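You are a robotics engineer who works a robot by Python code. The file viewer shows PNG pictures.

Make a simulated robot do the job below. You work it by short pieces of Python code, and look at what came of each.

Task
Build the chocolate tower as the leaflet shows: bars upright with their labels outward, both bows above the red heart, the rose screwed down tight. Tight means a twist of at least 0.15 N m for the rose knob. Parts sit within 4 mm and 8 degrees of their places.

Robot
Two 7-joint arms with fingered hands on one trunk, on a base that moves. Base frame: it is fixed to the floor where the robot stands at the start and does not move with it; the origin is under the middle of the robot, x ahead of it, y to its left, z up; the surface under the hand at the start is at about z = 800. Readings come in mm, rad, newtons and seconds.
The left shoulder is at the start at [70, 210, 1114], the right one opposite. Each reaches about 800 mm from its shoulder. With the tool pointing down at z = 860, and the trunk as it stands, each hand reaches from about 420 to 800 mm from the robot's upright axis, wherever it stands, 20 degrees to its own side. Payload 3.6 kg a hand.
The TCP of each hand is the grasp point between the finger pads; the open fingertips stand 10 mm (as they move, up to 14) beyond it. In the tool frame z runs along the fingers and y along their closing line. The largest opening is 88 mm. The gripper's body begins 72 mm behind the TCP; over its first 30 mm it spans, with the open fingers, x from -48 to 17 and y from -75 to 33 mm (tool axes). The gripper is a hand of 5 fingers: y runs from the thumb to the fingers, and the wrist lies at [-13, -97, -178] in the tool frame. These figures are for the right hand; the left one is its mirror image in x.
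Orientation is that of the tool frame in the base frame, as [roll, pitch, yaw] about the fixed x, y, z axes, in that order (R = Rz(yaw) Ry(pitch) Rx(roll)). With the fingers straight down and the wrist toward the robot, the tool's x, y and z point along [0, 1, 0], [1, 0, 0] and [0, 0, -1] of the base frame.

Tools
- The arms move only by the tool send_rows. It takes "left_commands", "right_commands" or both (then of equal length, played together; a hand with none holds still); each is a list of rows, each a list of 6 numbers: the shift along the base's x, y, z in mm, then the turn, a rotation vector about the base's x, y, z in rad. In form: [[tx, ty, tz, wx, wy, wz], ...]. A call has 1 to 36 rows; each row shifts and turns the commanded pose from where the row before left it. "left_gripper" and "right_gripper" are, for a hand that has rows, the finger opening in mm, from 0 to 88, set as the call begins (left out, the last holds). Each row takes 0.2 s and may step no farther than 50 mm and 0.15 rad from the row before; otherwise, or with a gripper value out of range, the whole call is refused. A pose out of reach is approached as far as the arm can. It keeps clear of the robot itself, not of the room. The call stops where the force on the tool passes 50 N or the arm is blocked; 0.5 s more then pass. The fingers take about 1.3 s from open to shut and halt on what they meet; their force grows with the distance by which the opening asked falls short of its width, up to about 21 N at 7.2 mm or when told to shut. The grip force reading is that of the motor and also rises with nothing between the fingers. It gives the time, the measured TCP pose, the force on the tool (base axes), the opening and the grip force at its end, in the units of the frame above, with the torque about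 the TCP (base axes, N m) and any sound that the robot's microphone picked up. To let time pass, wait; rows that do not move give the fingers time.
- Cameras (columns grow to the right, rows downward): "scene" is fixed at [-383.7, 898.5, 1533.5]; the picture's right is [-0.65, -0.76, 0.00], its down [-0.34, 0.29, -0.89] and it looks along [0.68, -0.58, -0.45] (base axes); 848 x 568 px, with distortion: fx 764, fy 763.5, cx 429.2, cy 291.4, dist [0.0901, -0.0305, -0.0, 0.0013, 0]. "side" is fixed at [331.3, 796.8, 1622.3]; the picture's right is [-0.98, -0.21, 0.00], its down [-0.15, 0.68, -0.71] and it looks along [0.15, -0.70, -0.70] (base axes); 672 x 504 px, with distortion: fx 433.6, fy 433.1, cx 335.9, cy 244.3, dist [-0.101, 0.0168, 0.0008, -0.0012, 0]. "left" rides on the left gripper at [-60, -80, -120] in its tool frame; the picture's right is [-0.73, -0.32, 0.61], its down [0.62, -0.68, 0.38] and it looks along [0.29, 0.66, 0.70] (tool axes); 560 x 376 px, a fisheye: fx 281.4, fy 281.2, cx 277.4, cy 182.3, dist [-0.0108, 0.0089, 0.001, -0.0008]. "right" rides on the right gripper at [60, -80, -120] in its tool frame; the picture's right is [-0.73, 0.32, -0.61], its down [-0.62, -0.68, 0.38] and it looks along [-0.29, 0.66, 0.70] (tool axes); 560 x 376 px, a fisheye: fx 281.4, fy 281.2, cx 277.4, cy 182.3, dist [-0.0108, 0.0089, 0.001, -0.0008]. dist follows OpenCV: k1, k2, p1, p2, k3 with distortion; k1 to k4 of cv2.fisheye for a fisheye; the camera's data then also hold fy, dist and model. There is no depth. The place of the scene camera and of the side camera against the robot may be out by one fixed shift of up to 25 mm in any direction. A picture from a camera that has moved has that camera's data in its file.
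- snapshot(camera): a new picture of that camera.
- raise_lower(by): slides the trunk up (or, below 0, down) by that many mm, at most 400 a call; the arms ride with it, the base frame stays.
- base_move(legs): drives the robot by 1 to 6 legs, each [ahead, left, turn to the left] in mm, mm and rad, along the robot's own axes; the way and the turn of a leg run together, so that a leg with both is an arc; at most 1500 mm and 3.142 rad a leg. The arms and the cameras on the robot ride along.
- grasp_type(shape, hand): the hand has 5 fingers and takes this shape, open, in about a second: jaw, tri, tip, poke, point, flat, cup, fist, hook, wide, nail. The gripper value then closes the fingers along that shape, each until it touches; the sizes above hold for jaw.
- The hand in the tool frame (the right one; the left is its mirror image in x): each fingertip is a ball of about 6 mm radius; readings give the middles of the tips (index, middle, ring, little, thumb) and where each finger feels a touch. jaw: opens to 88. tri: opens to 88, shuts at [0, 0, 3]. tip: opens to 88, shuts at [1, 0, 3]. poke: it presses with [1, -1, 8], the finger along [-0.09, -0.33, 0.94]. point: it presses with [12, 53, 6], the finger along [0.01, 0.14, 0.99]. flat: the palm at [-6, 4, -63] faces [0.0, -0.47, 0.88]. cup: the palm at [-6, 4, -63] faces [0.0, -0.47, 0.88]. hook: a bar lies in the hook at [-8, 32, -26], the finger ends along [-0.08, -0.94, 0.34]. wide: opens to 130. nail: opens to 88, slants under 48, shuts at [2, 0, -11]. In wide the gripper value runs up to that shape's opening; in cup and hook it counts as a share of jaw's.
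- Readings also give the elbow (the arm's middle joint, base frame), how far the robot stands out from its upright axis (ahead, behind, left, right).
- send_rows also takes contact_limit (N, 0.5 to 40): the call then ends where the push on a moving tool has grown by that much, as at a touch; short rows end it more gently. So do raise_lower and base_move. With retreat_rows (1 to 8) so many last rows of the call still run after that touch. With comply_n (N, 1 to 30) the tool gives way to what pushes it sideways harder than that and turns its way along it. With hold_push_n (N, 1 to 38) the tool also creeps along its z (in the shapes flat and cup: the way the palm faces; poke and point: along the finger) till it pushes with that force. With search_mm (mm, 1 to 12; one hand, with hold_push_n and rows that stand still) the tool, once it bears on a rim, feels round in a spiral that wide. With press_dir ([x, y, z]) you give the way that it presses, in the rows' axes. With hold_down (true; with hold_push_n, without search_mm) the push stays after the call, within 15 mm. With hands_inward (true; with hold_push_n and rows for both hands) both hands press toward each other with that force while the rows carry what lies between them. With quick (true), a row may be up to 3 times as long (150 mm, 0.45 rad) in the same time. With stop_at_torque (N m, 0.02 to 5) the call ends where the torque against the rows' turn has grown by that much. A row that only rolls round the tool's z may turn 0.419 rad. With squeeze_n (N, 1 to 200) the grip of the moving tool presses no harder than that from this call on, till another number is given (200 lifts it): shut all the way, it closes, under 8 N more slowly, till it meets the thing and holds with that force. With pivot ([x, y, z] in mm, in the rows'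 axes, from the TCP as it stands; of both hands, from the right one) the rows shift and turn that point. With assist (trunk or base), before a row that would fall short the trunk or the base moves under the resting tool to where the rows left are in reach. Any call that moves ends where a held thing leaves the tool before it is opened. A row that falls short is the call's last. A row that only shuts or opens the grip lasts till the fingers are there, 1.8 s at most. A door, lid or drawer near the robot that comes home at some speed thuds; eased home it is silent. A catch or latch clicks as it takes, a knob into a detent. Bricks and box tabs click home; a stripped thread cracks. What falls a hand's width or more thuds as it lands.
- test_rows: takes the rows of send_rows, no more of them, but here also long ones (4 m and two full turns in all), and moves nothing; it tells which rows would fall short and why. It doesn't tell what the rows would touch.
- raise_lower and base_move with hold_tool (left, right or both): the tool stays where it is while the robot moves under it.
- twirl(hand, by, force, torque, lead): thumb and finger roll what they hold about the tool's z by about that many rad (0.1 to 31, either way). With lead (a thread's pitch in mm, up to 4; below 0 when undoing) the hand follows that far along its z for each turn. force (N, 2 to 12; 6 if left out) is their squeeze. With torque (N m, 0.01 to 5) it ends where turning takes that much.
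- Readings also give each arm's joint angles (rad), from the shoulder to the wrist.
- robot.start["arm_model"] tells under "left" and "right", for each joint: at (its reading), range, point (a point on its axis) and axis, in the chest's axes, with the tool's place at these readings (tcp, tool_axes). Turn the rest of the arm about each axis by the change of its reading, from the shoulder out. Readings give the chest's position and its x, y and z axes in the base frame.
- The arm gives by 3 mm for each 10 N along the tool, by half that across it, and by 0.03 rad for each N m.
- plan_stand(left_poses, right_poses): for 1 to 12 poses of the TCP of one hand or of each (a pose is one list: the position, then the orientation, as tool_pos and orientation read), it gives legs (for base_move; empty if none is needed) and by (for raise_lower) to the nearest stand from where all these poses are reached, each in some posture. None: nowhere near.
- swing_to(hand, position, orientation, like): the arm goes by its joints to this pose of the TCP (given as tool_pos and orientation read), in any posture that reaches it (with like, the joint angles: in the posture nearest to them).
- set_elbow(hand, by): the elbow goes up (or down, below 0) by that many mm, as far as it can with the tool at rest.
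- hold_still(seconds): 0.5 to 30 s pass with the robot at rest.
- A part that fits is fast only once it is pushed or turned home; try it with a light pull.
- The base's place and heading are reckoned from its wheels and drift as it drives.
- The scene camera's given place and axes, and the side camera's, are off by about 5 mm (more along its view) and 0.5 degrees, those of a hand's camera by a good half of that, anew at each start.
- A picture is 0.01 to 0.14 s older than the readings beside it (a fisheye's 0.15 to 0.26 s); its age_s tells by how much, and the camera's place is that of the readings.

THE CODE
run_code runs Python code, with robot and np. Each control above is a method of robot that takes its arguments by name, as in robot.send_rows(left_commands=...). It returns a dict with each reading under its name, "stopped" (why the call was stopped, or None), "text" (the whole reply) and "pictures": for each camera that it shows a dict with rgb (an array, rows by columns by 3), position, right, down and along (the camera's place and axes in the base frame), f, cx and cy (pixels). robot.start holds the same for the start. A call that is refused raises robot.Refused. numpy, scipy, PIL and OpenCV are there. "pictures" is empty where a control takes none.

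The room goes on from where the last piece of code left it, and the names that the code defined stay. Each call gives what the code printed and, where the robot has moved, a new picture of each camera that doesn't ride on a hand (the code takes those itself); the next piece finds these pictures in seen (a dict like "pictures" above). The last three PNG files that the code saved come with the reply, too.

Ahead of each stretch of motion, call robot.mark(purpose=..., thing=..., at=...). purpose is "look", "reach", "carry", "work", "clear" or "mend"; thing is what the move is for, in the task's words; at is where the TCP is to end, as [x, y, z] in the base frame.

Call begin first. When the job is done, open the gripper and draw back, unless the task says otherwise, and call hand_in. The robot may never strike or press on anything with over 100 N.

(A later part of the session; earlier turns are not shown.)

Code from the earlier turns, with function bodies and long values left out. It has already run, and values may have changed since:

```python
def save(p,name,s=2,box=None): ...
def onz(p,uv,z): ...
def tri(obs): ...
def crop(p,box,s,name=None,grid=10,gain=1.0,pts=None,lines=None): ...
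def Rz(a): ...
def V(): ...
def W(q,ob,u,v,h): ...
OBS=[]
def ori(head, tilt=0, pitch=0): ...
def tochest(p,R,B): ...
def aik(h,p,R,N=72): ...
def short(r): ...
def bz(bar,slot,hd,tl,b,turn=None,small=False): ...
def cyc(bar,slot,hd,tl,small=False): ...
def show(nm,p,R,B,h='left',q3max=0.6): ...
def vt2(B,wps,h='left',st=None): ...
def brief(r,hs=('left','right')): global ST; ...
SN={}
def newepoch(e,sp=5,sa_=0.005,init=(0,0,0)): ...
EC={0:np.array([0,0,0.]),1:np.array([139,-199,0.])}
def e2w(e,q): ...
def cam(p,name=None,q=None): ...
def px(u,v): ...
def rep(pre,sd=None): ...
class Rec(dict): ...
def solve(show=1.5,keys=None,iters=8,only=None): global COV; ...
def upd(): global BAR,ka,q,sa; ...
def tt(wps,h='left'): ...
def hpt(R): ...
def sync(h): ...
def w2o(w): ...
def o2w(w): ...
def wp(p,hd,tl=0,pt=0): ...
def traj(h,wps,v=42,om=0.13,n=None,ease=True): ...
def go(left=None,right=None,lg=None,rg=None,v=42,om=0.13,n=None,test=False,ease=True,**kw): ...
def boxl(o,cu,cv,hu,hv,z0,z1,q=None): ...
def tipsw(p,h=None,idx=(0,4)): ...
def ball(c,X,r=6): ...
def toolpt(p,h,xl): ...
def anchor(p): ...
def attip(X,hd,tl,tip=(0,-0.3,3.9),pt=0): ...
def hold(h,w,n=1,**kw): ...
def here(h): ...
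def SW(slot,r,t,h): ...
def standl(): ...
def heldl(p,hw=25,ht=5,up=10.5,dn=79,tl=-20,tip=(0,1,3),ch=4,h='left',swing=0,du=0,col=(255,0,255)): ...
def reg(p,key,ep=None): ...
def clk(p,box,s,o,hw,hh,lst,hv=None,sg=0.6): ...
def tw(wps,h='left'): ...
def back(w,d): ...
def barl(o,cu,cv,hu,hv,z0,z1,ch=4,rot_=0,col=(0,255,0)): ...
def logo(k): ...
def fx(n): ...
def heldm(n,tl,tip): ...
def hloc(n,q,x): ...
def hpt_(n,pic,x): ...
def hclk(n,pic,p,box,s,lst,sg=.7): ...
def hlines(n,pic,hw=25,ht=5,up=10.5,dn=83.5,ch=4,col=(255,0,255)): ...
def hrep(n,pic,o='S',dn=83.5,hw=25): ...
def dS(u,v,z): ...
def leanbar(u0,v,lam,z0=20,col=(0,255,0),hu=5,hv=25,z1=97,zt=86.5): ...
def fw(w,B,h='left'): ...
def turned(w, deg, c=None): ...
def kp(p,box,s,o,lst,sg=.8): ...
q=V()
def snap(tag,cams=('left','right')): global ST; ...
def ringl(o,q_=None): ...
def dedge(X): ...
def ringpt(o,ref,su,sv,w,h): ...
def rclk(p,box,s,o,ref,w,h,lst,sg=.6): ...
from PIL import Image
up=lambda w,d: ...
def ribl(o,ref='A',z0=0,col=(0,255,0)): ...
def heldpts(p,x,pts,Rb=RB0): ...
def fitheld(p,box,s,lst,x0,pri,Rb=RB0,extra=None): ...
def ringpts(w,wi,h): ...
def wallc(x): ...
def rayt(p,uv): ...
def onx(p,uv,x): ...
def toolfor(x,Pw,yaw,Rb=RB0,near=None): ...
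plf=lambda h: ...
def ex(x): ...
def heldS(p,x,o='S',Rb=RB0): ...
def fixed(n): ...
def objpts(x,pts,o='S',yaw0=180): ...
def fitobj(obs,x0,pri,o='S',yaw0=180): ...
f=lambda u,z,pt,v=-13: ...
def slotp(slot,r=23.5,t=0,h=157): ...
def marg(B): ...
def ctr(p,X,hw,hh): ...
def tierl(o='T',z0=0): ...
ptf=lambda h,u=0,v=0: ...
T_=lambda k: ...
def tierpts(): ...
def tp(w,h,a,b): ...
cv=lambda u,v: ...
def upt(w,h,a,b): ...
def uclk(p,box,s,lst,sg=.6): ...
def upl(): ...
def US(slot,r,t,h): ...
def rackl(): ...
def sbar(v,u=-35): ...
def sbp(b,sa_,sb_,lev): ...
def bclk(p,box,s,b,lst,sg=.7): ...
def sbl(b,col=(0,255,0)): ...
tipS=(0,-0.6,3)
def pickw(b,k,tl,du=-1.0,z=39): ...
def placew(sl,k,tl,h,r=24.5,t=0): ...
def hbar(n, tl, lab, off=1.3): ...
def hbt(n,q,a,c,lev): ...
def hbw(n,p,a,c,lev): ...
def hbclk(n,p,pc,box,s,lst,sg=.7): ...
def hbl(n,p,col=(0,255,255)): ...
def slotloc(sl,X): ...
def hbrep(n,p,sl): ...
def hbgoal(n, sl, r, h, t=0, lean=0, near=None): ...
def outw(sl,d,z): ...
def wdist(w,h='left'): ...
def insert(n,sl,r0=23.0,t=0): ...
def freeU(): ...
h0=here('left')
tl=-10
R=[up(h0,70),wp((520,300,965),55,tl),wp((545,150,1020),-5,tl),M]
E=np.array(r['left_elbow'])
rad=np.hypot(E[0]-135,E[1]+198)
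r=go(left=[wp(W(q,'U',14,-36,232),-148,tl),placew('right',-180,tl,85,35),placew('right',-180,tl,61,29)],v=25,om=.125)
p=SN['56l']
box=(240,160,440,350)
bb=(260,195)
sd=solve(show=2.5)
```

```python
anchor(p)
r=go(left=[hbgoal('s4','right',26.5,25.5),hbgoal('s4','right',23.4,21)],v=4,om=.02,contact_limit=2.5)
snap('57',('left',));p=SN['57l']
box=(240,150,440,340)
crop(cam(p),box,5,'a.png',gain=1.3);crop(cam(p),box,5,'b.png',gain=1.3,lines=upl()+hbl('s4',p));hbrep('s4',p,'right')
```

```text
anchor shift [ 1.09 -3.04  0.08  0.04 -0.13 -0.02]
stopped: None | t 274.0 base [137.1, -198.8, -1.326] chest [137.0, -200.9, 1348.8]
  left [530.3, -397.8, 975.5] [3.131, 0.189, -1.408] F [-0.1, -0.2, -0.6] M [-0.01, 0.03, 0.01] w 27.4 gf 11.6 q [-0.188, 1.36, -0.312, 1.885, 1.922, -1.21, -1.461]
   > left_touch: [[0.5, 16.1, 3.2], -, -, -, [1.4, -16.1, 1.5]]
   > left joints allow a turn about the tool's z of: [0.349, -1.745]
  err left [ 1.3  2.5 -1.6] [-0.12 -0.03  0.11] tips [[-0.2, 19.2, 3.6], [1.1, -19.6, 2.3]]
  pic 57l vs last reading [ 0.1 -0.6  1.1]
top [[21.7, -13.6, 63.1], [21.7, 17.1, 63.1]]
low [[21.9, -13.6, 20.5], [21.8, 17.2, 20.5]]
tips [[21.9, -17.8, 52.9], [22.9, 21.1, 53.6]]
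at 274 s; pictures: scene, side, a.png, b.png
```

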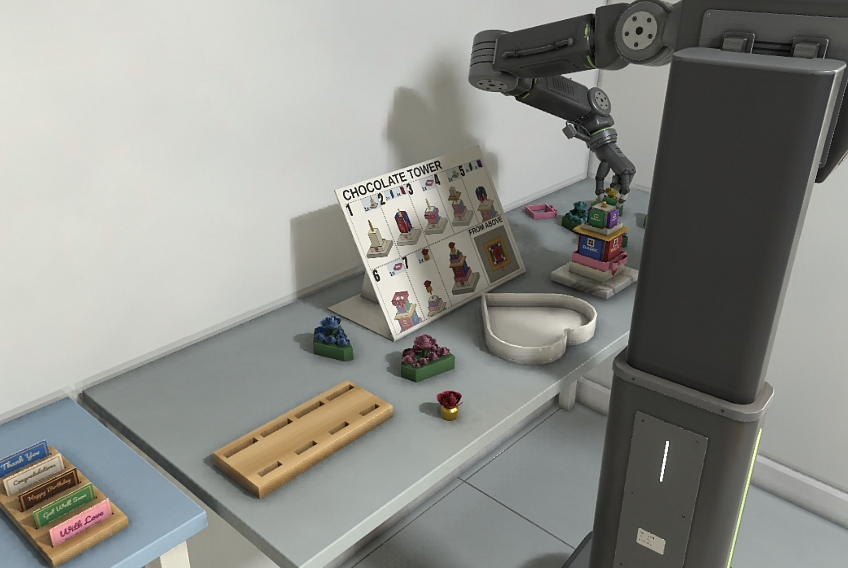

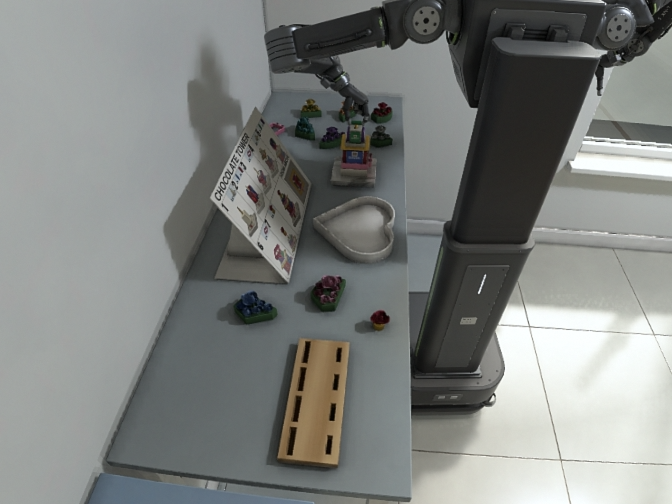

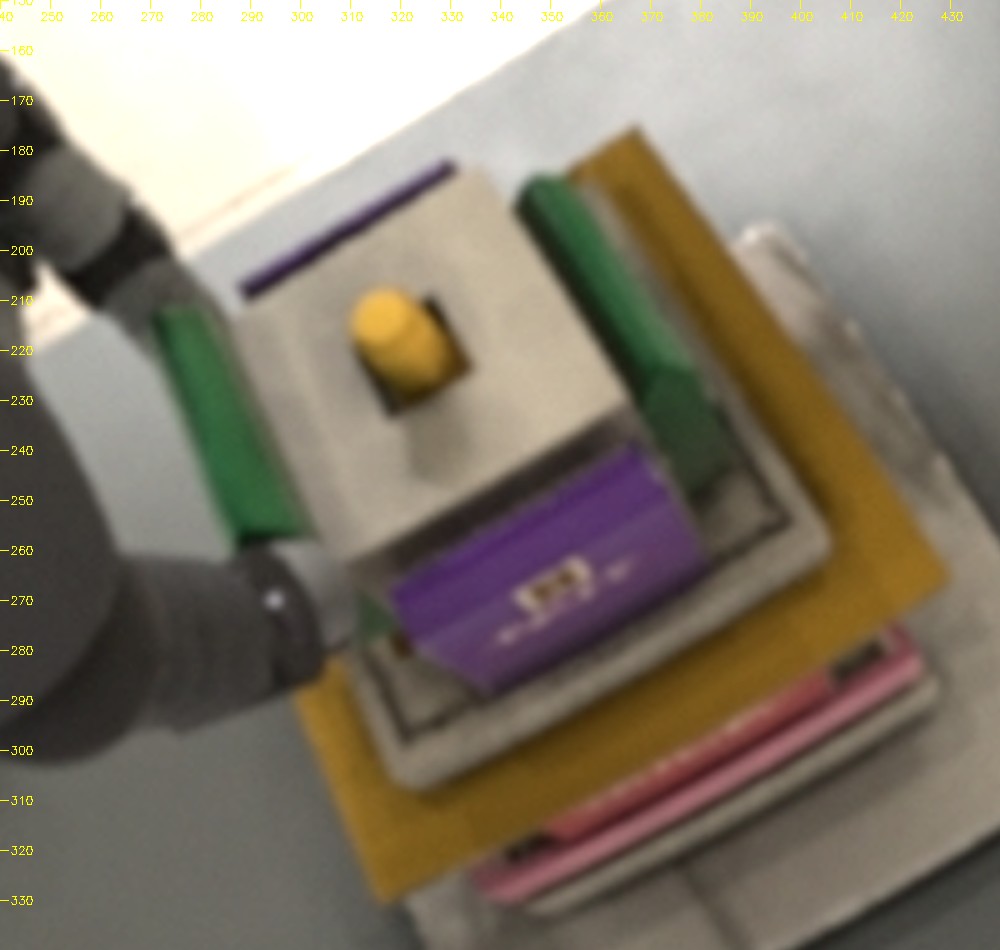

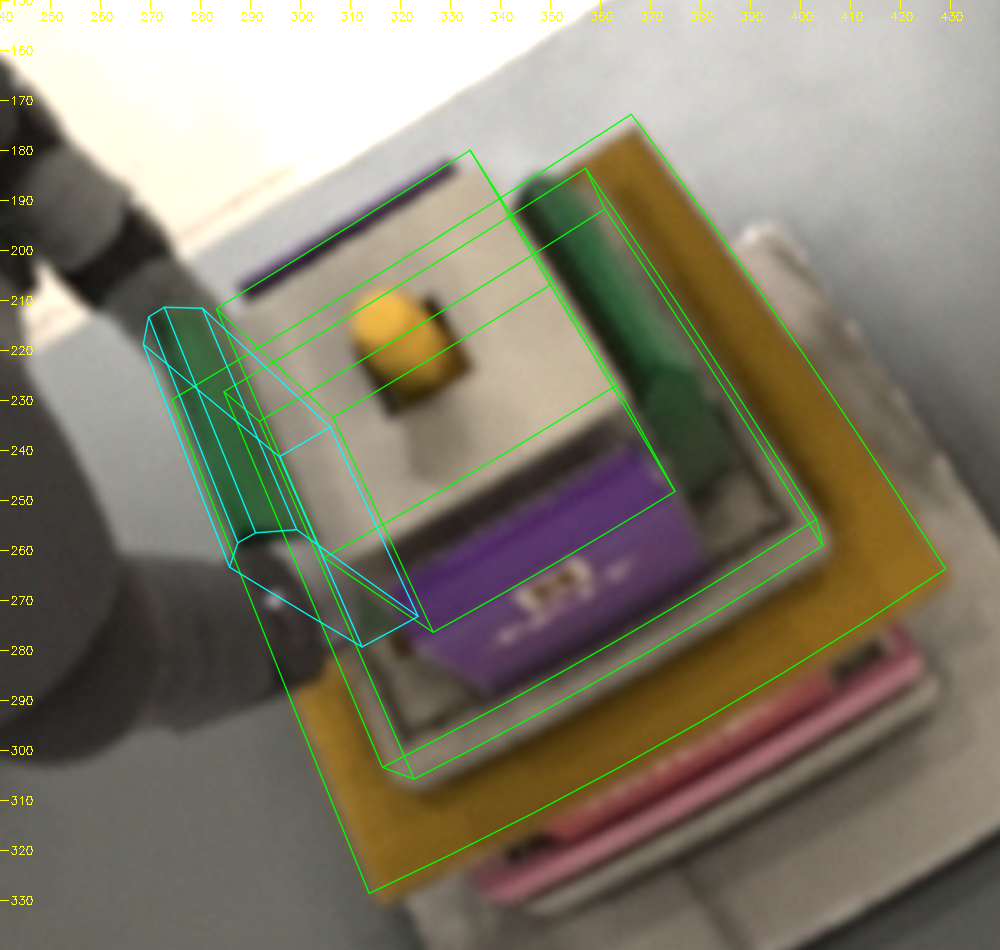

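```python
uclk(p,box,5,[('pl','t',-1,1,636,122),('pl','t',1,1,953,578),('pl','t',1,-1,381,905),('c','ch',-1,1,477,163),('c','ch',1,1,632,398),('c','ch',1,-1,336,566),('c','ch',-1,-1,228,316),('wi','wh',1,1,792,523),('wi','wh',1,-1,404,743)])
sd=solve(show=3);rep(('57l',),sd);upd();hbrep('s4',p,'right')
anchor(p)
d_=np.linalg.norm(hbgoal('s4','right',23.2,20)[:2]-here('left')[:2]);print(d_);assert d_<2.5
r=go(left=[hbgoal('s4','right',23.2,15),hbgoal('s4','right',23.2,3)],v=3.5,om=.02,contact_limit=2.5)
snap('58',('left',));p=SN['58l']
hbrep('s4',p,'right')
crop(cam(p),box,5,'b.png',gain=1.3,lines=upl()+hbl('s4',p))
```

```text
{'57l_p0': (-0.7, 0.7), '57l_r0': (-0.0006, 0.0017), '57l_p1': (-0.4, 0.7), '57l_r1': (-0.0001, 0.0017), '57l_p2': (0.6, 0.7), '57l_r2': (0.0001, 0.0017)}
top [[22.2, -15.3, 63.8], [22.2, 15.4, 63.8]]
low [[22.3, -15.3, 21.2], [22.3, 15.5, 21.2]]
tips [[22.4, -19.4, 53.5], [23.5, 19.5, 54.2]]
anchor shift [0.7  1.61 0.08 0.05 0.2  0.09]
1.008836591809834
stopped: stopped in row 8 (left hand): the force on the tool changed by as much as was asked; the commanded pose now lies on the row's line, as far along as the tool got | t 276.3 base [137.0, -198.8, -1.326] chest [136.7, -200.7, 1348.8]
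  left [529.2, -400.2, 961.0] [3.131, 0.191, -1.408] F [0.0, 0.6, 1.3] M [0.03, -0.04, -0.03] w 27.6 gf 12.2 q [-0.148, 1.297, -0.344, 1.843, 1.871, -1.236, -1.464]
   > left_touch: [[0.0, 15.7, 2.7], -, -, -, [0.6, -16.4, 1.6]]
   > left joints allow a turn about the tool's z of: [0.349, -1.745]
   > stopped in row 8 (left hand): the force on the tool changed by as much as was asked; the commanded pose now lies on the row's line, as far along as the tool got
  pic 58l vs last reading [-0.1 -2.   1.6]
top [[25.4, -16.5, 49.1], [25.5, 14.3, 49.2]]
low [[25.6, -16.4, 6.5], [25.6, 14.3, 6.6]]
tips [[25.6, -20.6, 38.9], [26.8, 18.2, 39.6]]
at 276 s; pictures: scene, side, b.png
```

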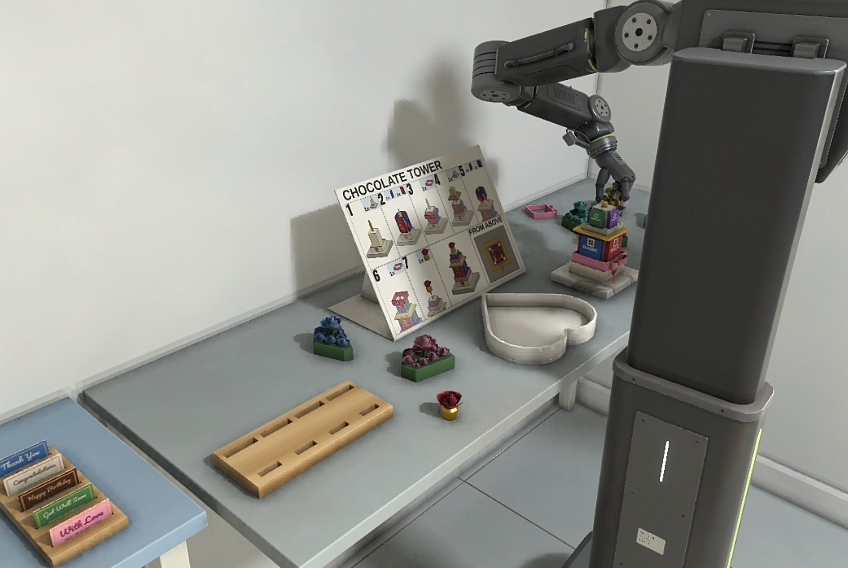

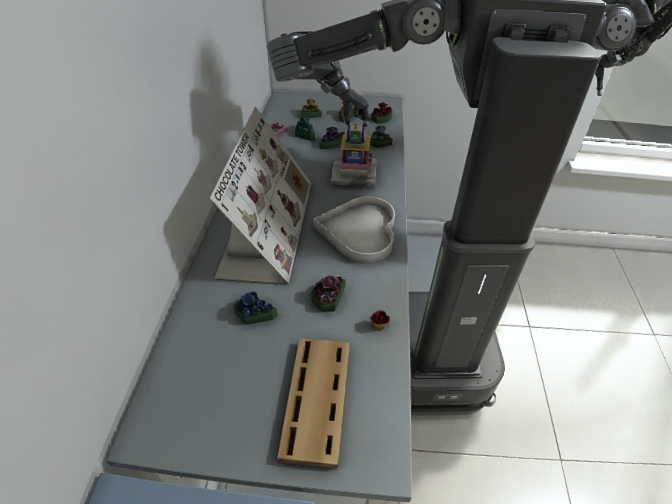

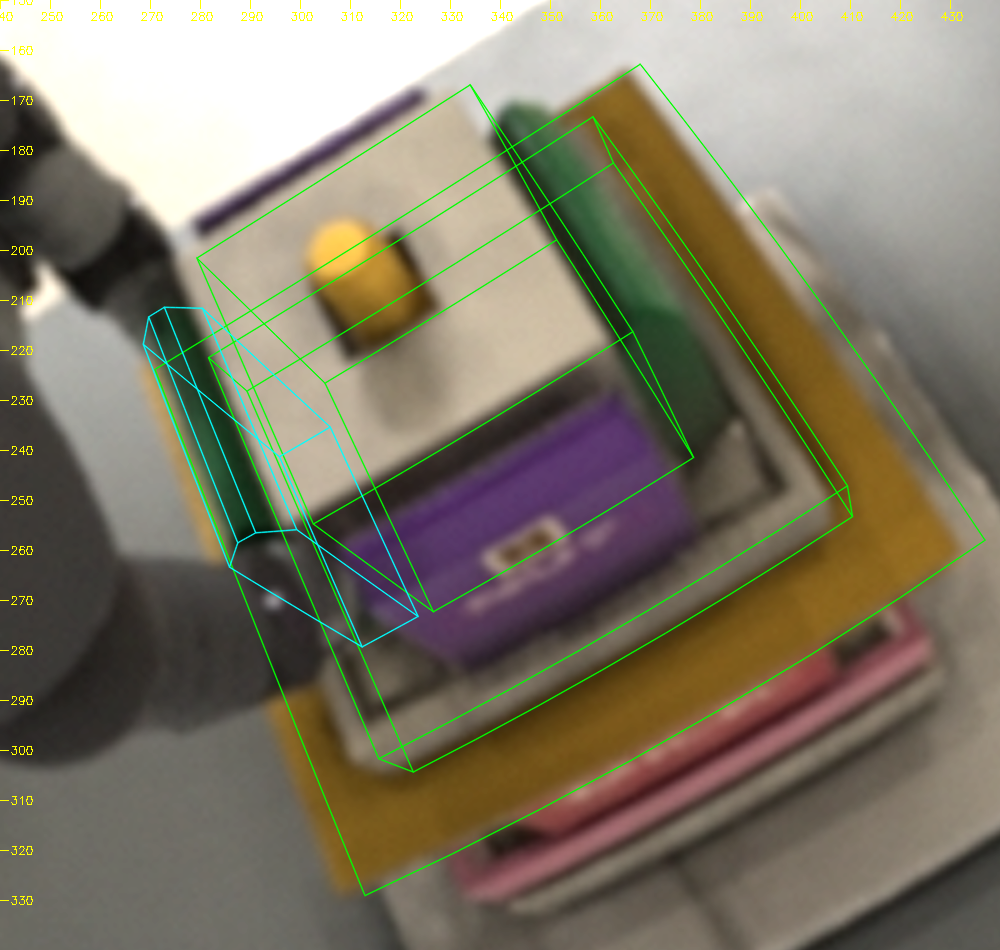

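```python
h0=here('left')
robot.mark(purpose='clear',thing='small green bar',at=[round(float(x),1) for x in w2o(h0+outw('right',8,50))[:3]])
r=hold('left',36,n=2)
r=go(left=[h0+outw('right',2.5,14),h0+outw('right',9,50)],v=13)
snap('59',('left',));p=SN['59l']
crop(cam(p),(260,160,450,350),5,'a.png',gain=1.3)
ims=[]
for k in('22l','33l','56l'):
    pp=SN[k];f=np.array(pp['st']['left_fingertips'])
    tl_=lambda X:toolpt(pp,'left',X)(V())
    L=[([tl_((0,y,z)) for z in(10,-50)],(255,255,0)) for y in(-20,-30,-40,-50)]+[([tl_((0,y,z)) for y in(-15,-55)],(0,255,255)) for z in(0,-10,-20,-30,-40)]
    print(k,f[[0,4]].tolist())
    ims.append(crop(cam(pp),(210,235,350,345),4,None,gain=2.0,lines=L,pts=tipsw(pp)))
Image.fromarray(np.hstack(ims)).save('b.png')
```

```text
stopped: None | t 277.9 base [137.1, -198.8, -1.326] chest [136.9, -200.8, 1348.8]
  left [530.2, -399.6, 960.9] [3.131, 0.191, -1.408] F [0.3, 0.3, 0.8] M [0.01, 0.01, -0.01] w 36.6 gf 0.0 q [-0.148, 1.293, -0.346, 1.841, 1.869, -1.237, -1.464]
   > left_mean force: [-0.01, 0.1, 0.91]
   > right_mean force: [0.22, -0.19, -0.03]
   > left joints allow a turn about the tool's z of: [0.349, -1.745]
  tips [[-0.5, 24.3, 3.5], [-0.4, -25.0, 2.0]]
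stopped: None | t 279.5 base [137.1, -198.8, -1.326] chest [137.0, -200.9, 1348.8]
  left [531.2, -408.7, 1011.8] [3.133, 0.191, -1.408] F [-0.3, -0.7, -0.4] M [0.01, -0.01, 0.02] w 36.8 gf 0.1 q [-0.161, 1.412, -0.269, 1.927, 1.976, -1.246, -1.408]
   > left joints allow a turn about the tool's z of: [0.175, -1.745]
  err left [0.7 0.4 0.8] [ 0.02 -0.11 -0.02] tips [[-0.5, 24.3, 3.5], [-0.4, -25.0, 2.0]]
  pic 59l vs last reading [-1.7 -1.  -0.2]
22l [[0.4, 48.8, 2.3], [-0.1, -49.9, 1.2]]
33l [[-8.2, 32.8, 2.8], [0.0, -34.5, 2.7]]
56l [[-0.2, 19.2, 3.6], [1.1, -19.6, 2.3]]
at 279 s; pictures: scene, side, a.png, b.png
```

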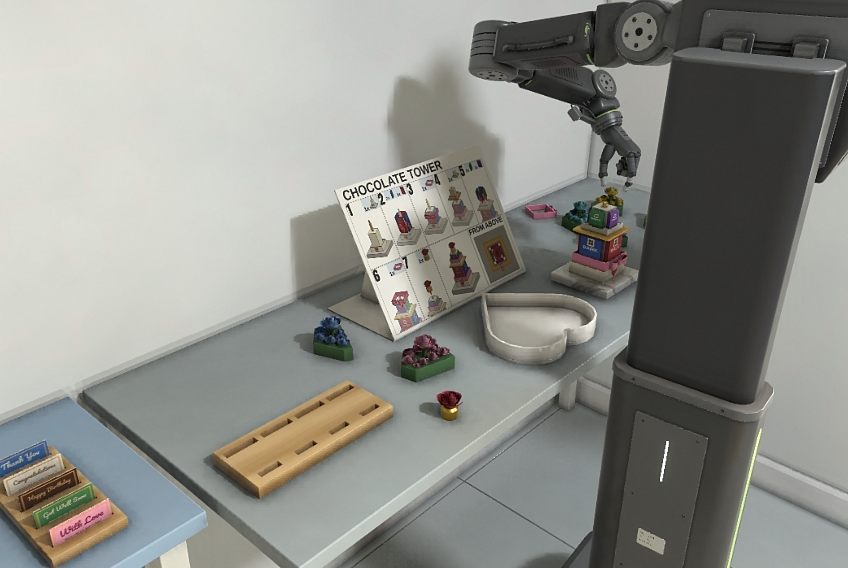

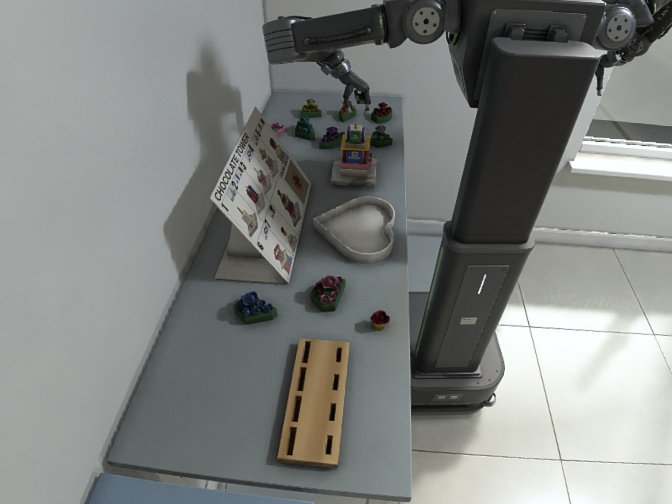

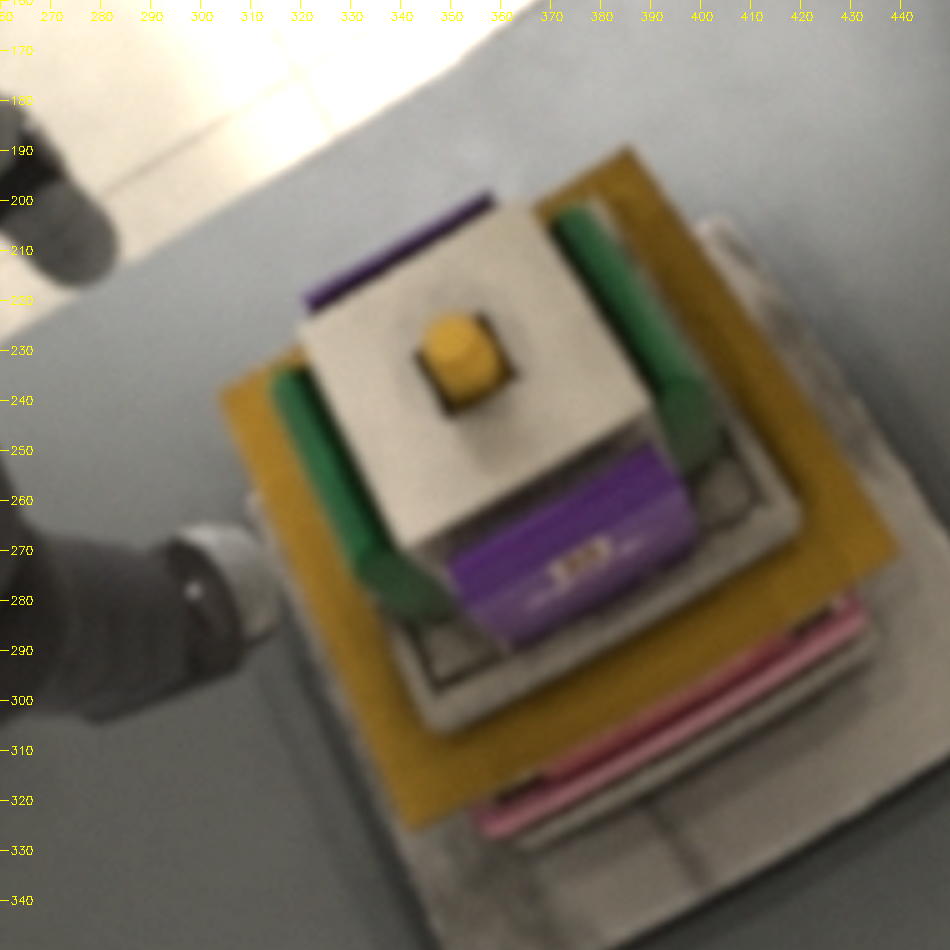

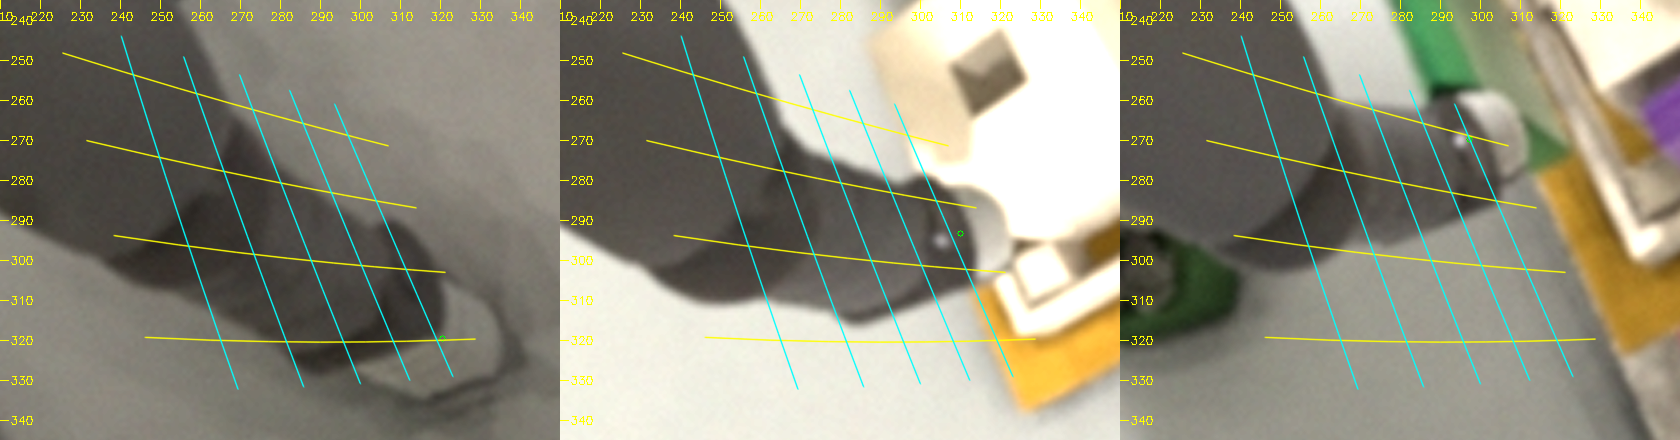

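```python
def rings(cx,cy,r,z): return [np.array([(cx+r*np.cos(a),cy+r*np.sin(a),z) for a in np.linspace(0,2*np.pi,13)])]
k1,k2=SN['23l'],SN['35r']
Ls=ringl('B')
crop(cam(k1),(270,0,470,130),5,'a.png',gain=1.8,lines=Ls)
crop(cam(k2),(215,70,315,150),10,'b.png',gain=1.8,lines=Ls)
s=fixed('scene');crop(cam(s),(515,180,615,245),10,'c.png',gain=1.3,lines=Ls)
```

```text
at 279 s; pictures: a.png, b.png, c.png
```

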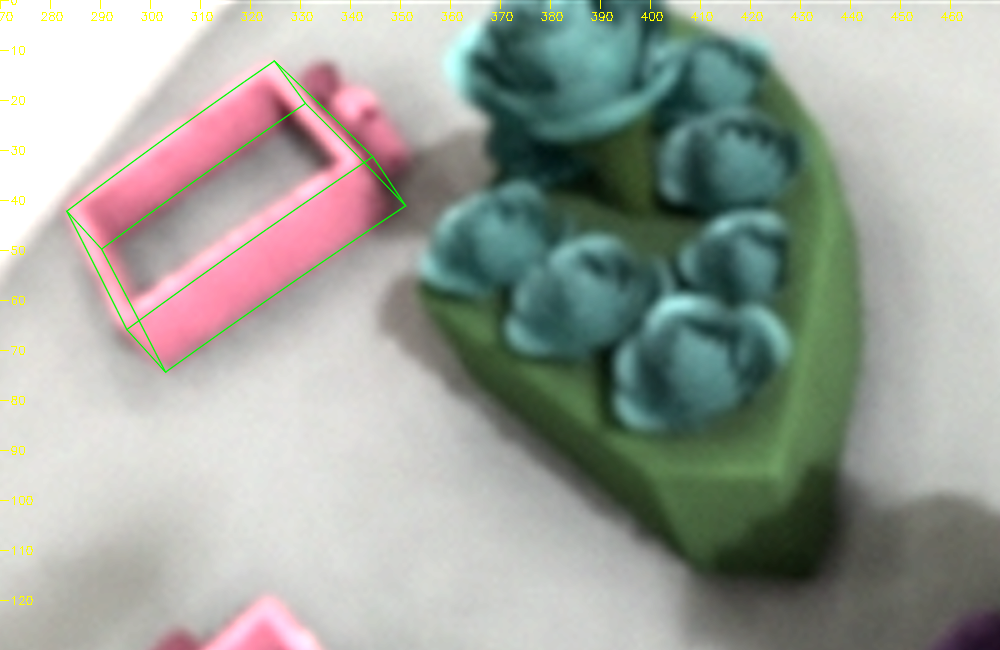

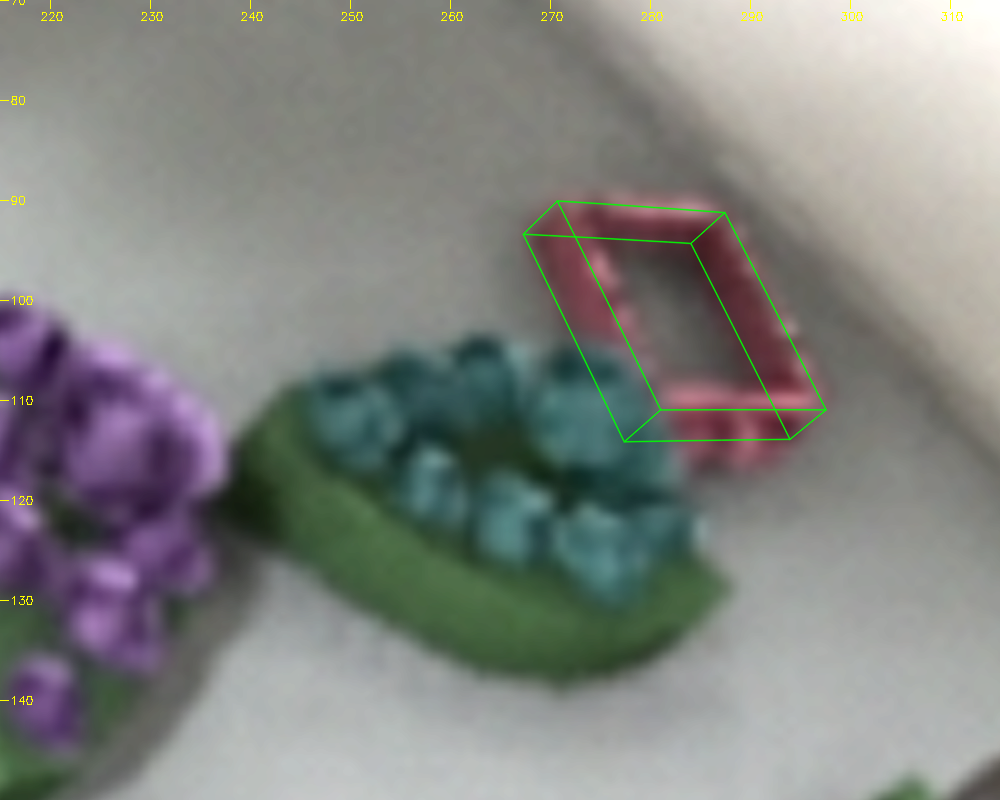

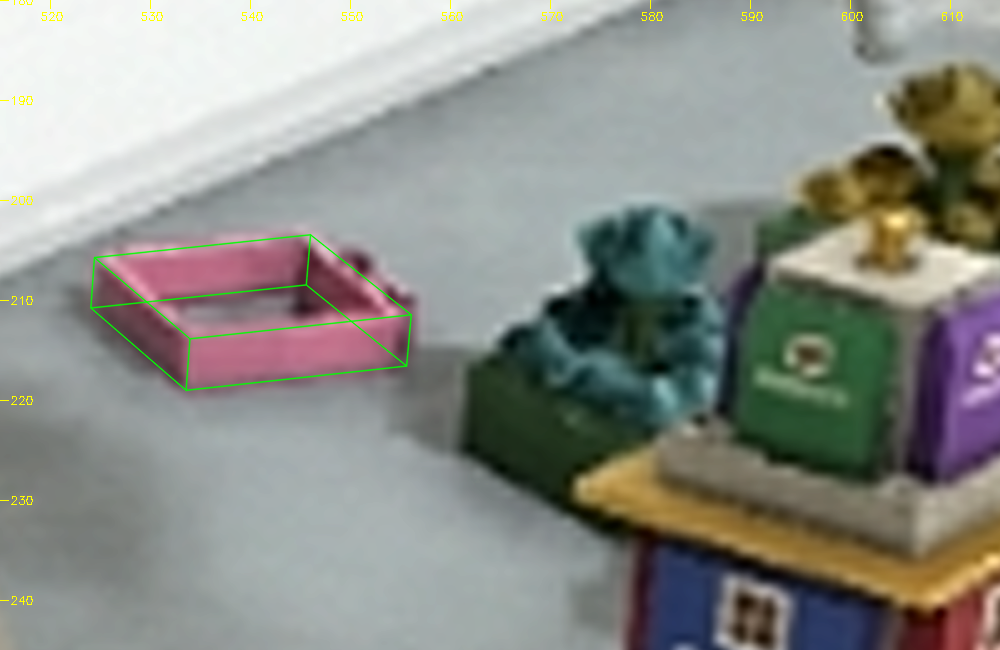

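```python
c1,c2,c3=cam(k1),cam(k2),cam(s)
print('big rose',tri([(c1,np.array([270+565/5,55/5])),(c2,np.array([215+585/10,70+410/10])),(c3,np.array([515+645/10,180+235/10]))]))
print('small rose',tri([(c1,np.array([270+490/5,235/5])),(c2,np.array([215+480/10,70+375/10]))]))
print('box corner',tri([(c1,np.array([270+418/5,287/5])),(c3,np.array([515+468/10,180+365/10]))]))
print('back edge',[onz(c3,np.array([515+u/10,180+v/10]),q['zt']).round(0) for u,v in((0,277),(300,145),(620,10))])
ba=np.degrees(q['B_a'])
g=attip(W(q,'B',0,-2,8.5),ba,0,tipS);hv=up(g,30+122)
A=[wp((590,-450,1035),-135,-6),wp((730,-530,1020),-70,0),hv]
low=up(g,122)
print(tw(A+[low]),[wdist(w) for w in A+[low]])
show('pick',g[:3],ori(*g[3:]),(137,-199,-1.355,112))
r_=aik('left',*tochest(g[:3],ori(*g[3:]),(137,-199,-1.355,112)));Q,m,E,sw=r_
for j in range(0,72,6): print(int(np.degrees(sw[j])),(Rz(-1.355)@E[j]+[138,-205,1114.6+112]).round(0),m[0,j].min().round(2),m[1,j].min().round(2),Q[0,j].round(1))
```

```text
big rose (array([ 747.46484319, -606.26327438,  859.91326876]), [array([-0. , -1.1]), array([ 0.7, -0.9]), array([0.3, 1.1])])
small rose (array([ 758.52201144, -585.06877999,  836.02099742]), [array([1.6, 1.8]), array([ 0.7, -0.5])])
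box corner (array([ 779.799988  , -579.92866325,  824.89364586]), [array([-0.1, -0.1]), array([0., 0.])])
back edge [array([ 942., -580.,  802.]), array([ 961., -723.,  802.]), array([ 979., -885.,  802.])]
every row is in reach [397, 439, 577, 588]
pick         | b0 m0.62 sw[-180  175] [ 0.7  0.8 -0.6  0.7  0.6 -0.8  0.8] | b1 m0.62 sw[-135  -30] [ 0.9  0.9 -1.2  0.7 -2.2  0.7 -2.2]
-180 [ 555. -375. 1044.] 0.55 -0.1 [ 0.7  0.5  0.5  0.7 -0.2 -0.9  0.3]
-150 [ 579. -350. 1052.] 0.55 -0.11 [ 0.6  0.7  0.1  0.7  0.2 -0.9  0.5]
-120 [ 602. -336. 1075.] 0.6 0.24 [ 0.7  0.8 -0.5  0.7  0.5 -0.8  0.7]
-90 [ 618. -337. 1106.] 0.62 0.6 [ 0.9  0.9 -1.1  0.7  0.9 -0.7  0.9]
-60 [ 624. -353. 1137.] 0.62 0.62 [ 1.1  0.9 -1.8  0.7  1.3 -0.5  1.1]
-29 [ 617. -379. 1160.] 0.06 0.06 [ 1.4  0.9 -2.5  0.7  1.7 -0.4  1.1]
0 [ 599. -408. 1169.] -0.49 -0.49 [ 1.4  0.7 -3.1  0.7  2.5 -0.2  0.8]
29 [ 575. -433. 1160.] -0.18 -0.18 [ 1.4  0.5  2.7  0.7 -2.5 -0.2  0. ]
59 [ 552. -447. 1137.] 0.27 0.12 [ 1.3  0.4  2.3  0.7 -1.7 -0.4 -0.3]
90 [ 536. -446. 1106.] 0.62 0.1 [ 1.2  0.3  1.9  0.7 -1.3 -0.5 -0.2]
120 [ 530. -431. 1075.] 0.62 -0.04 [ 1.   0.3  1.4  0.7 -0.9 -0.7 -0.1]
149 [ 538. -405. 1052.] 0.61 -0.05 [ 0.8  0.4  1.   0.7 -0.5 -0.8  0.1]
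at 279 s; pictures: scene, side
```

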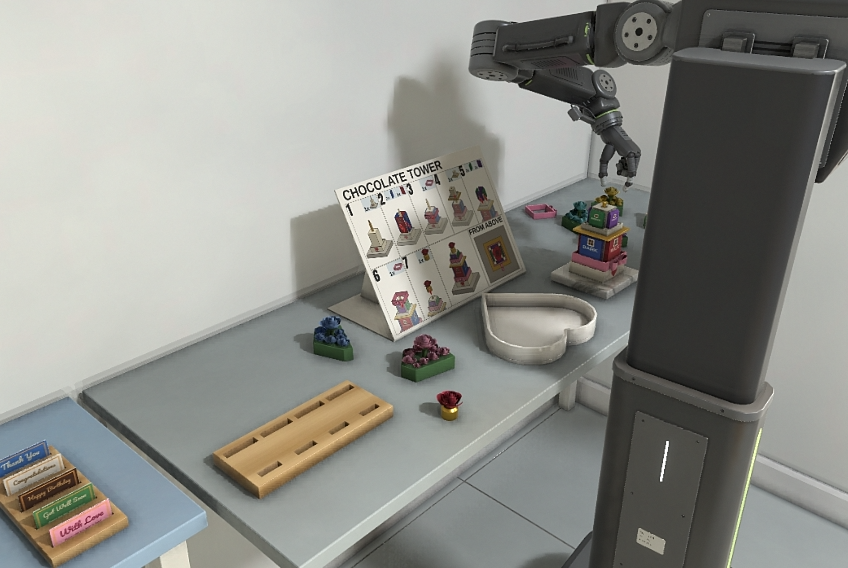

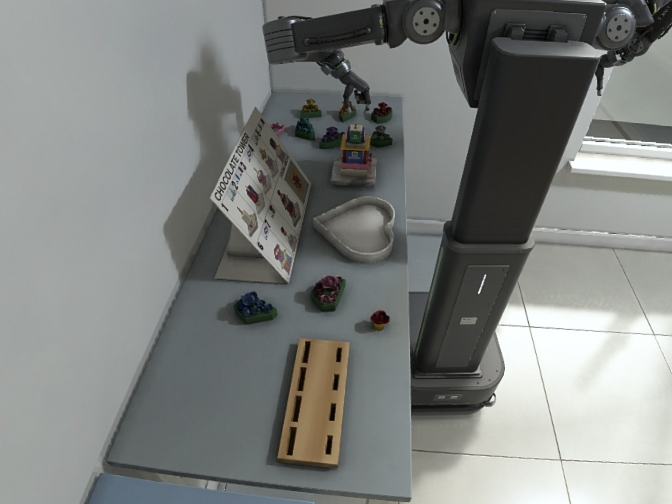

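```python
freeU();OBS[:]=[o for o in OBS if not o[5].startswith('s4 ')]
robot.mark(purpose='reach',thing='small ribbon',at=[round(float(x),1) for x in w2o(g)[:3]])
hv=up(g,32+132)
r=go(left=[wp((590,-450,1035),-135,-6),wp((730,-530,1022),-70,0),hv],lg=74,v=42,om=.135)
E=np.array(r['left_elbow']);print(E)
assert E[2]-132>1085
r=robot.raise_lower(by=-132);brief(r);sync('left');sync('right');print(r['left_elbow'])
snap('60',('left',));p=SN['60l']
box=(230,140,430,340)
crop(cam(p),box,5,'a.png',gain=1.3);crop(cam(p),box,5,'b.png',gain=1.3,lines=ringl('B'),pts=tipsw(p));save(p,'c.png',2)
```

```text
stopped: None | t 284.7 base [137.0, -198.8, -1.326] chest [138.9, -202.0, 1348.8]
  left [880.4, -578.5, 979.4] [-3.136, 0.002, 1.177] F [0.1, -0.2, 0.0] M [-0.01, 0.0, -0.02] w 72.5 gf 0.1 q [0.627, 0.88, -0.346, 0.853, 0.496, -0.97, 0.731]
   > left joints allow a turn about the tool's z of: [0.698, -0.698]
  err left [-0.3  0.2  1.6] [ 0.02  0.34 -0.25] tips [[-0.3, 42.2, 2.9], [0.1, -43.1, 2.3]]
[ 615.  -298.5 1198.4]
Traceback (most recent call last):
  File "code144", line 6, in <module>
    assert E[2]-132>1085
           ^^^^^^^^^^^^^
AssertionError
at 285 s; pictures: scene, side
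```

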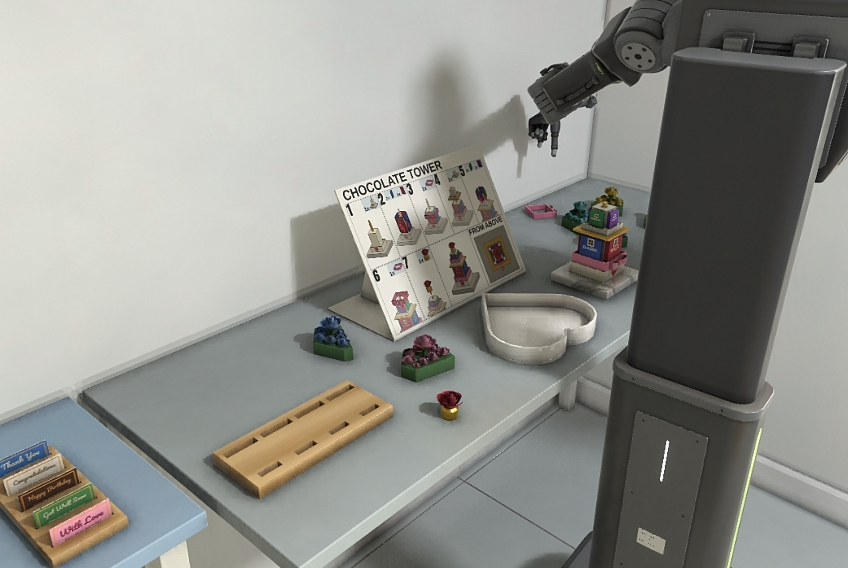

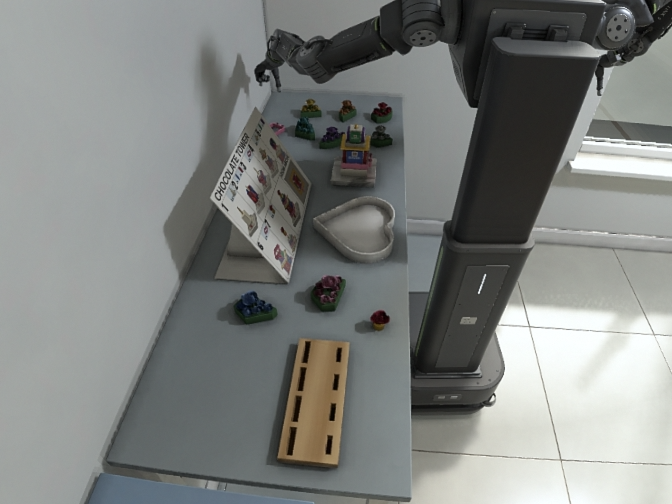

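```python
r=robot.raise_lower(by=-132);brief(r);sync('left');sync('right');print(r['left_elbow'])
snap('60',('left',));p=SN['60l']
box=(230,140,430,340)
crop(cam(p),box,5,'a.png',gain=1.3);crop(cam(p),box,5,'b.png',gain=1.3,lines=ringl('B'),pts=tipsw(p));save(p,'c.png',2)
```

```text
stopped: None | t 286.7 base [137.1, -198.8, -1.326] chest [138.2, -202.1, 1215.7]
  left [882.6, -578.3, 848.4] [-3.14, -0.001, 1.175] F [1.3, -0.8, -0.6] M [0.01, 0.0, 0.02] w 72.5 gf 0.0 q [0.628, 0.883, -0.351, 0.855, 0.499, -0.97, 0.733]
  right [-156.7, -635.6, 953.6] [-3.14, 0.004, 0.757] F [0.0, -0.3, 0.4] M [0.01, -0.03, -0.03] w 87.9 gf 0.1 q [-0.279, 2.306, -0.679, 2.203, -1.887, -0.265, -2.738]
[613.8, -300.5, 1069.9]
  pic 60l vs last reading [-1.2  0.4 -0.4]
at 287 s; pictures: scene, side, a.png, b.png, c.png
```

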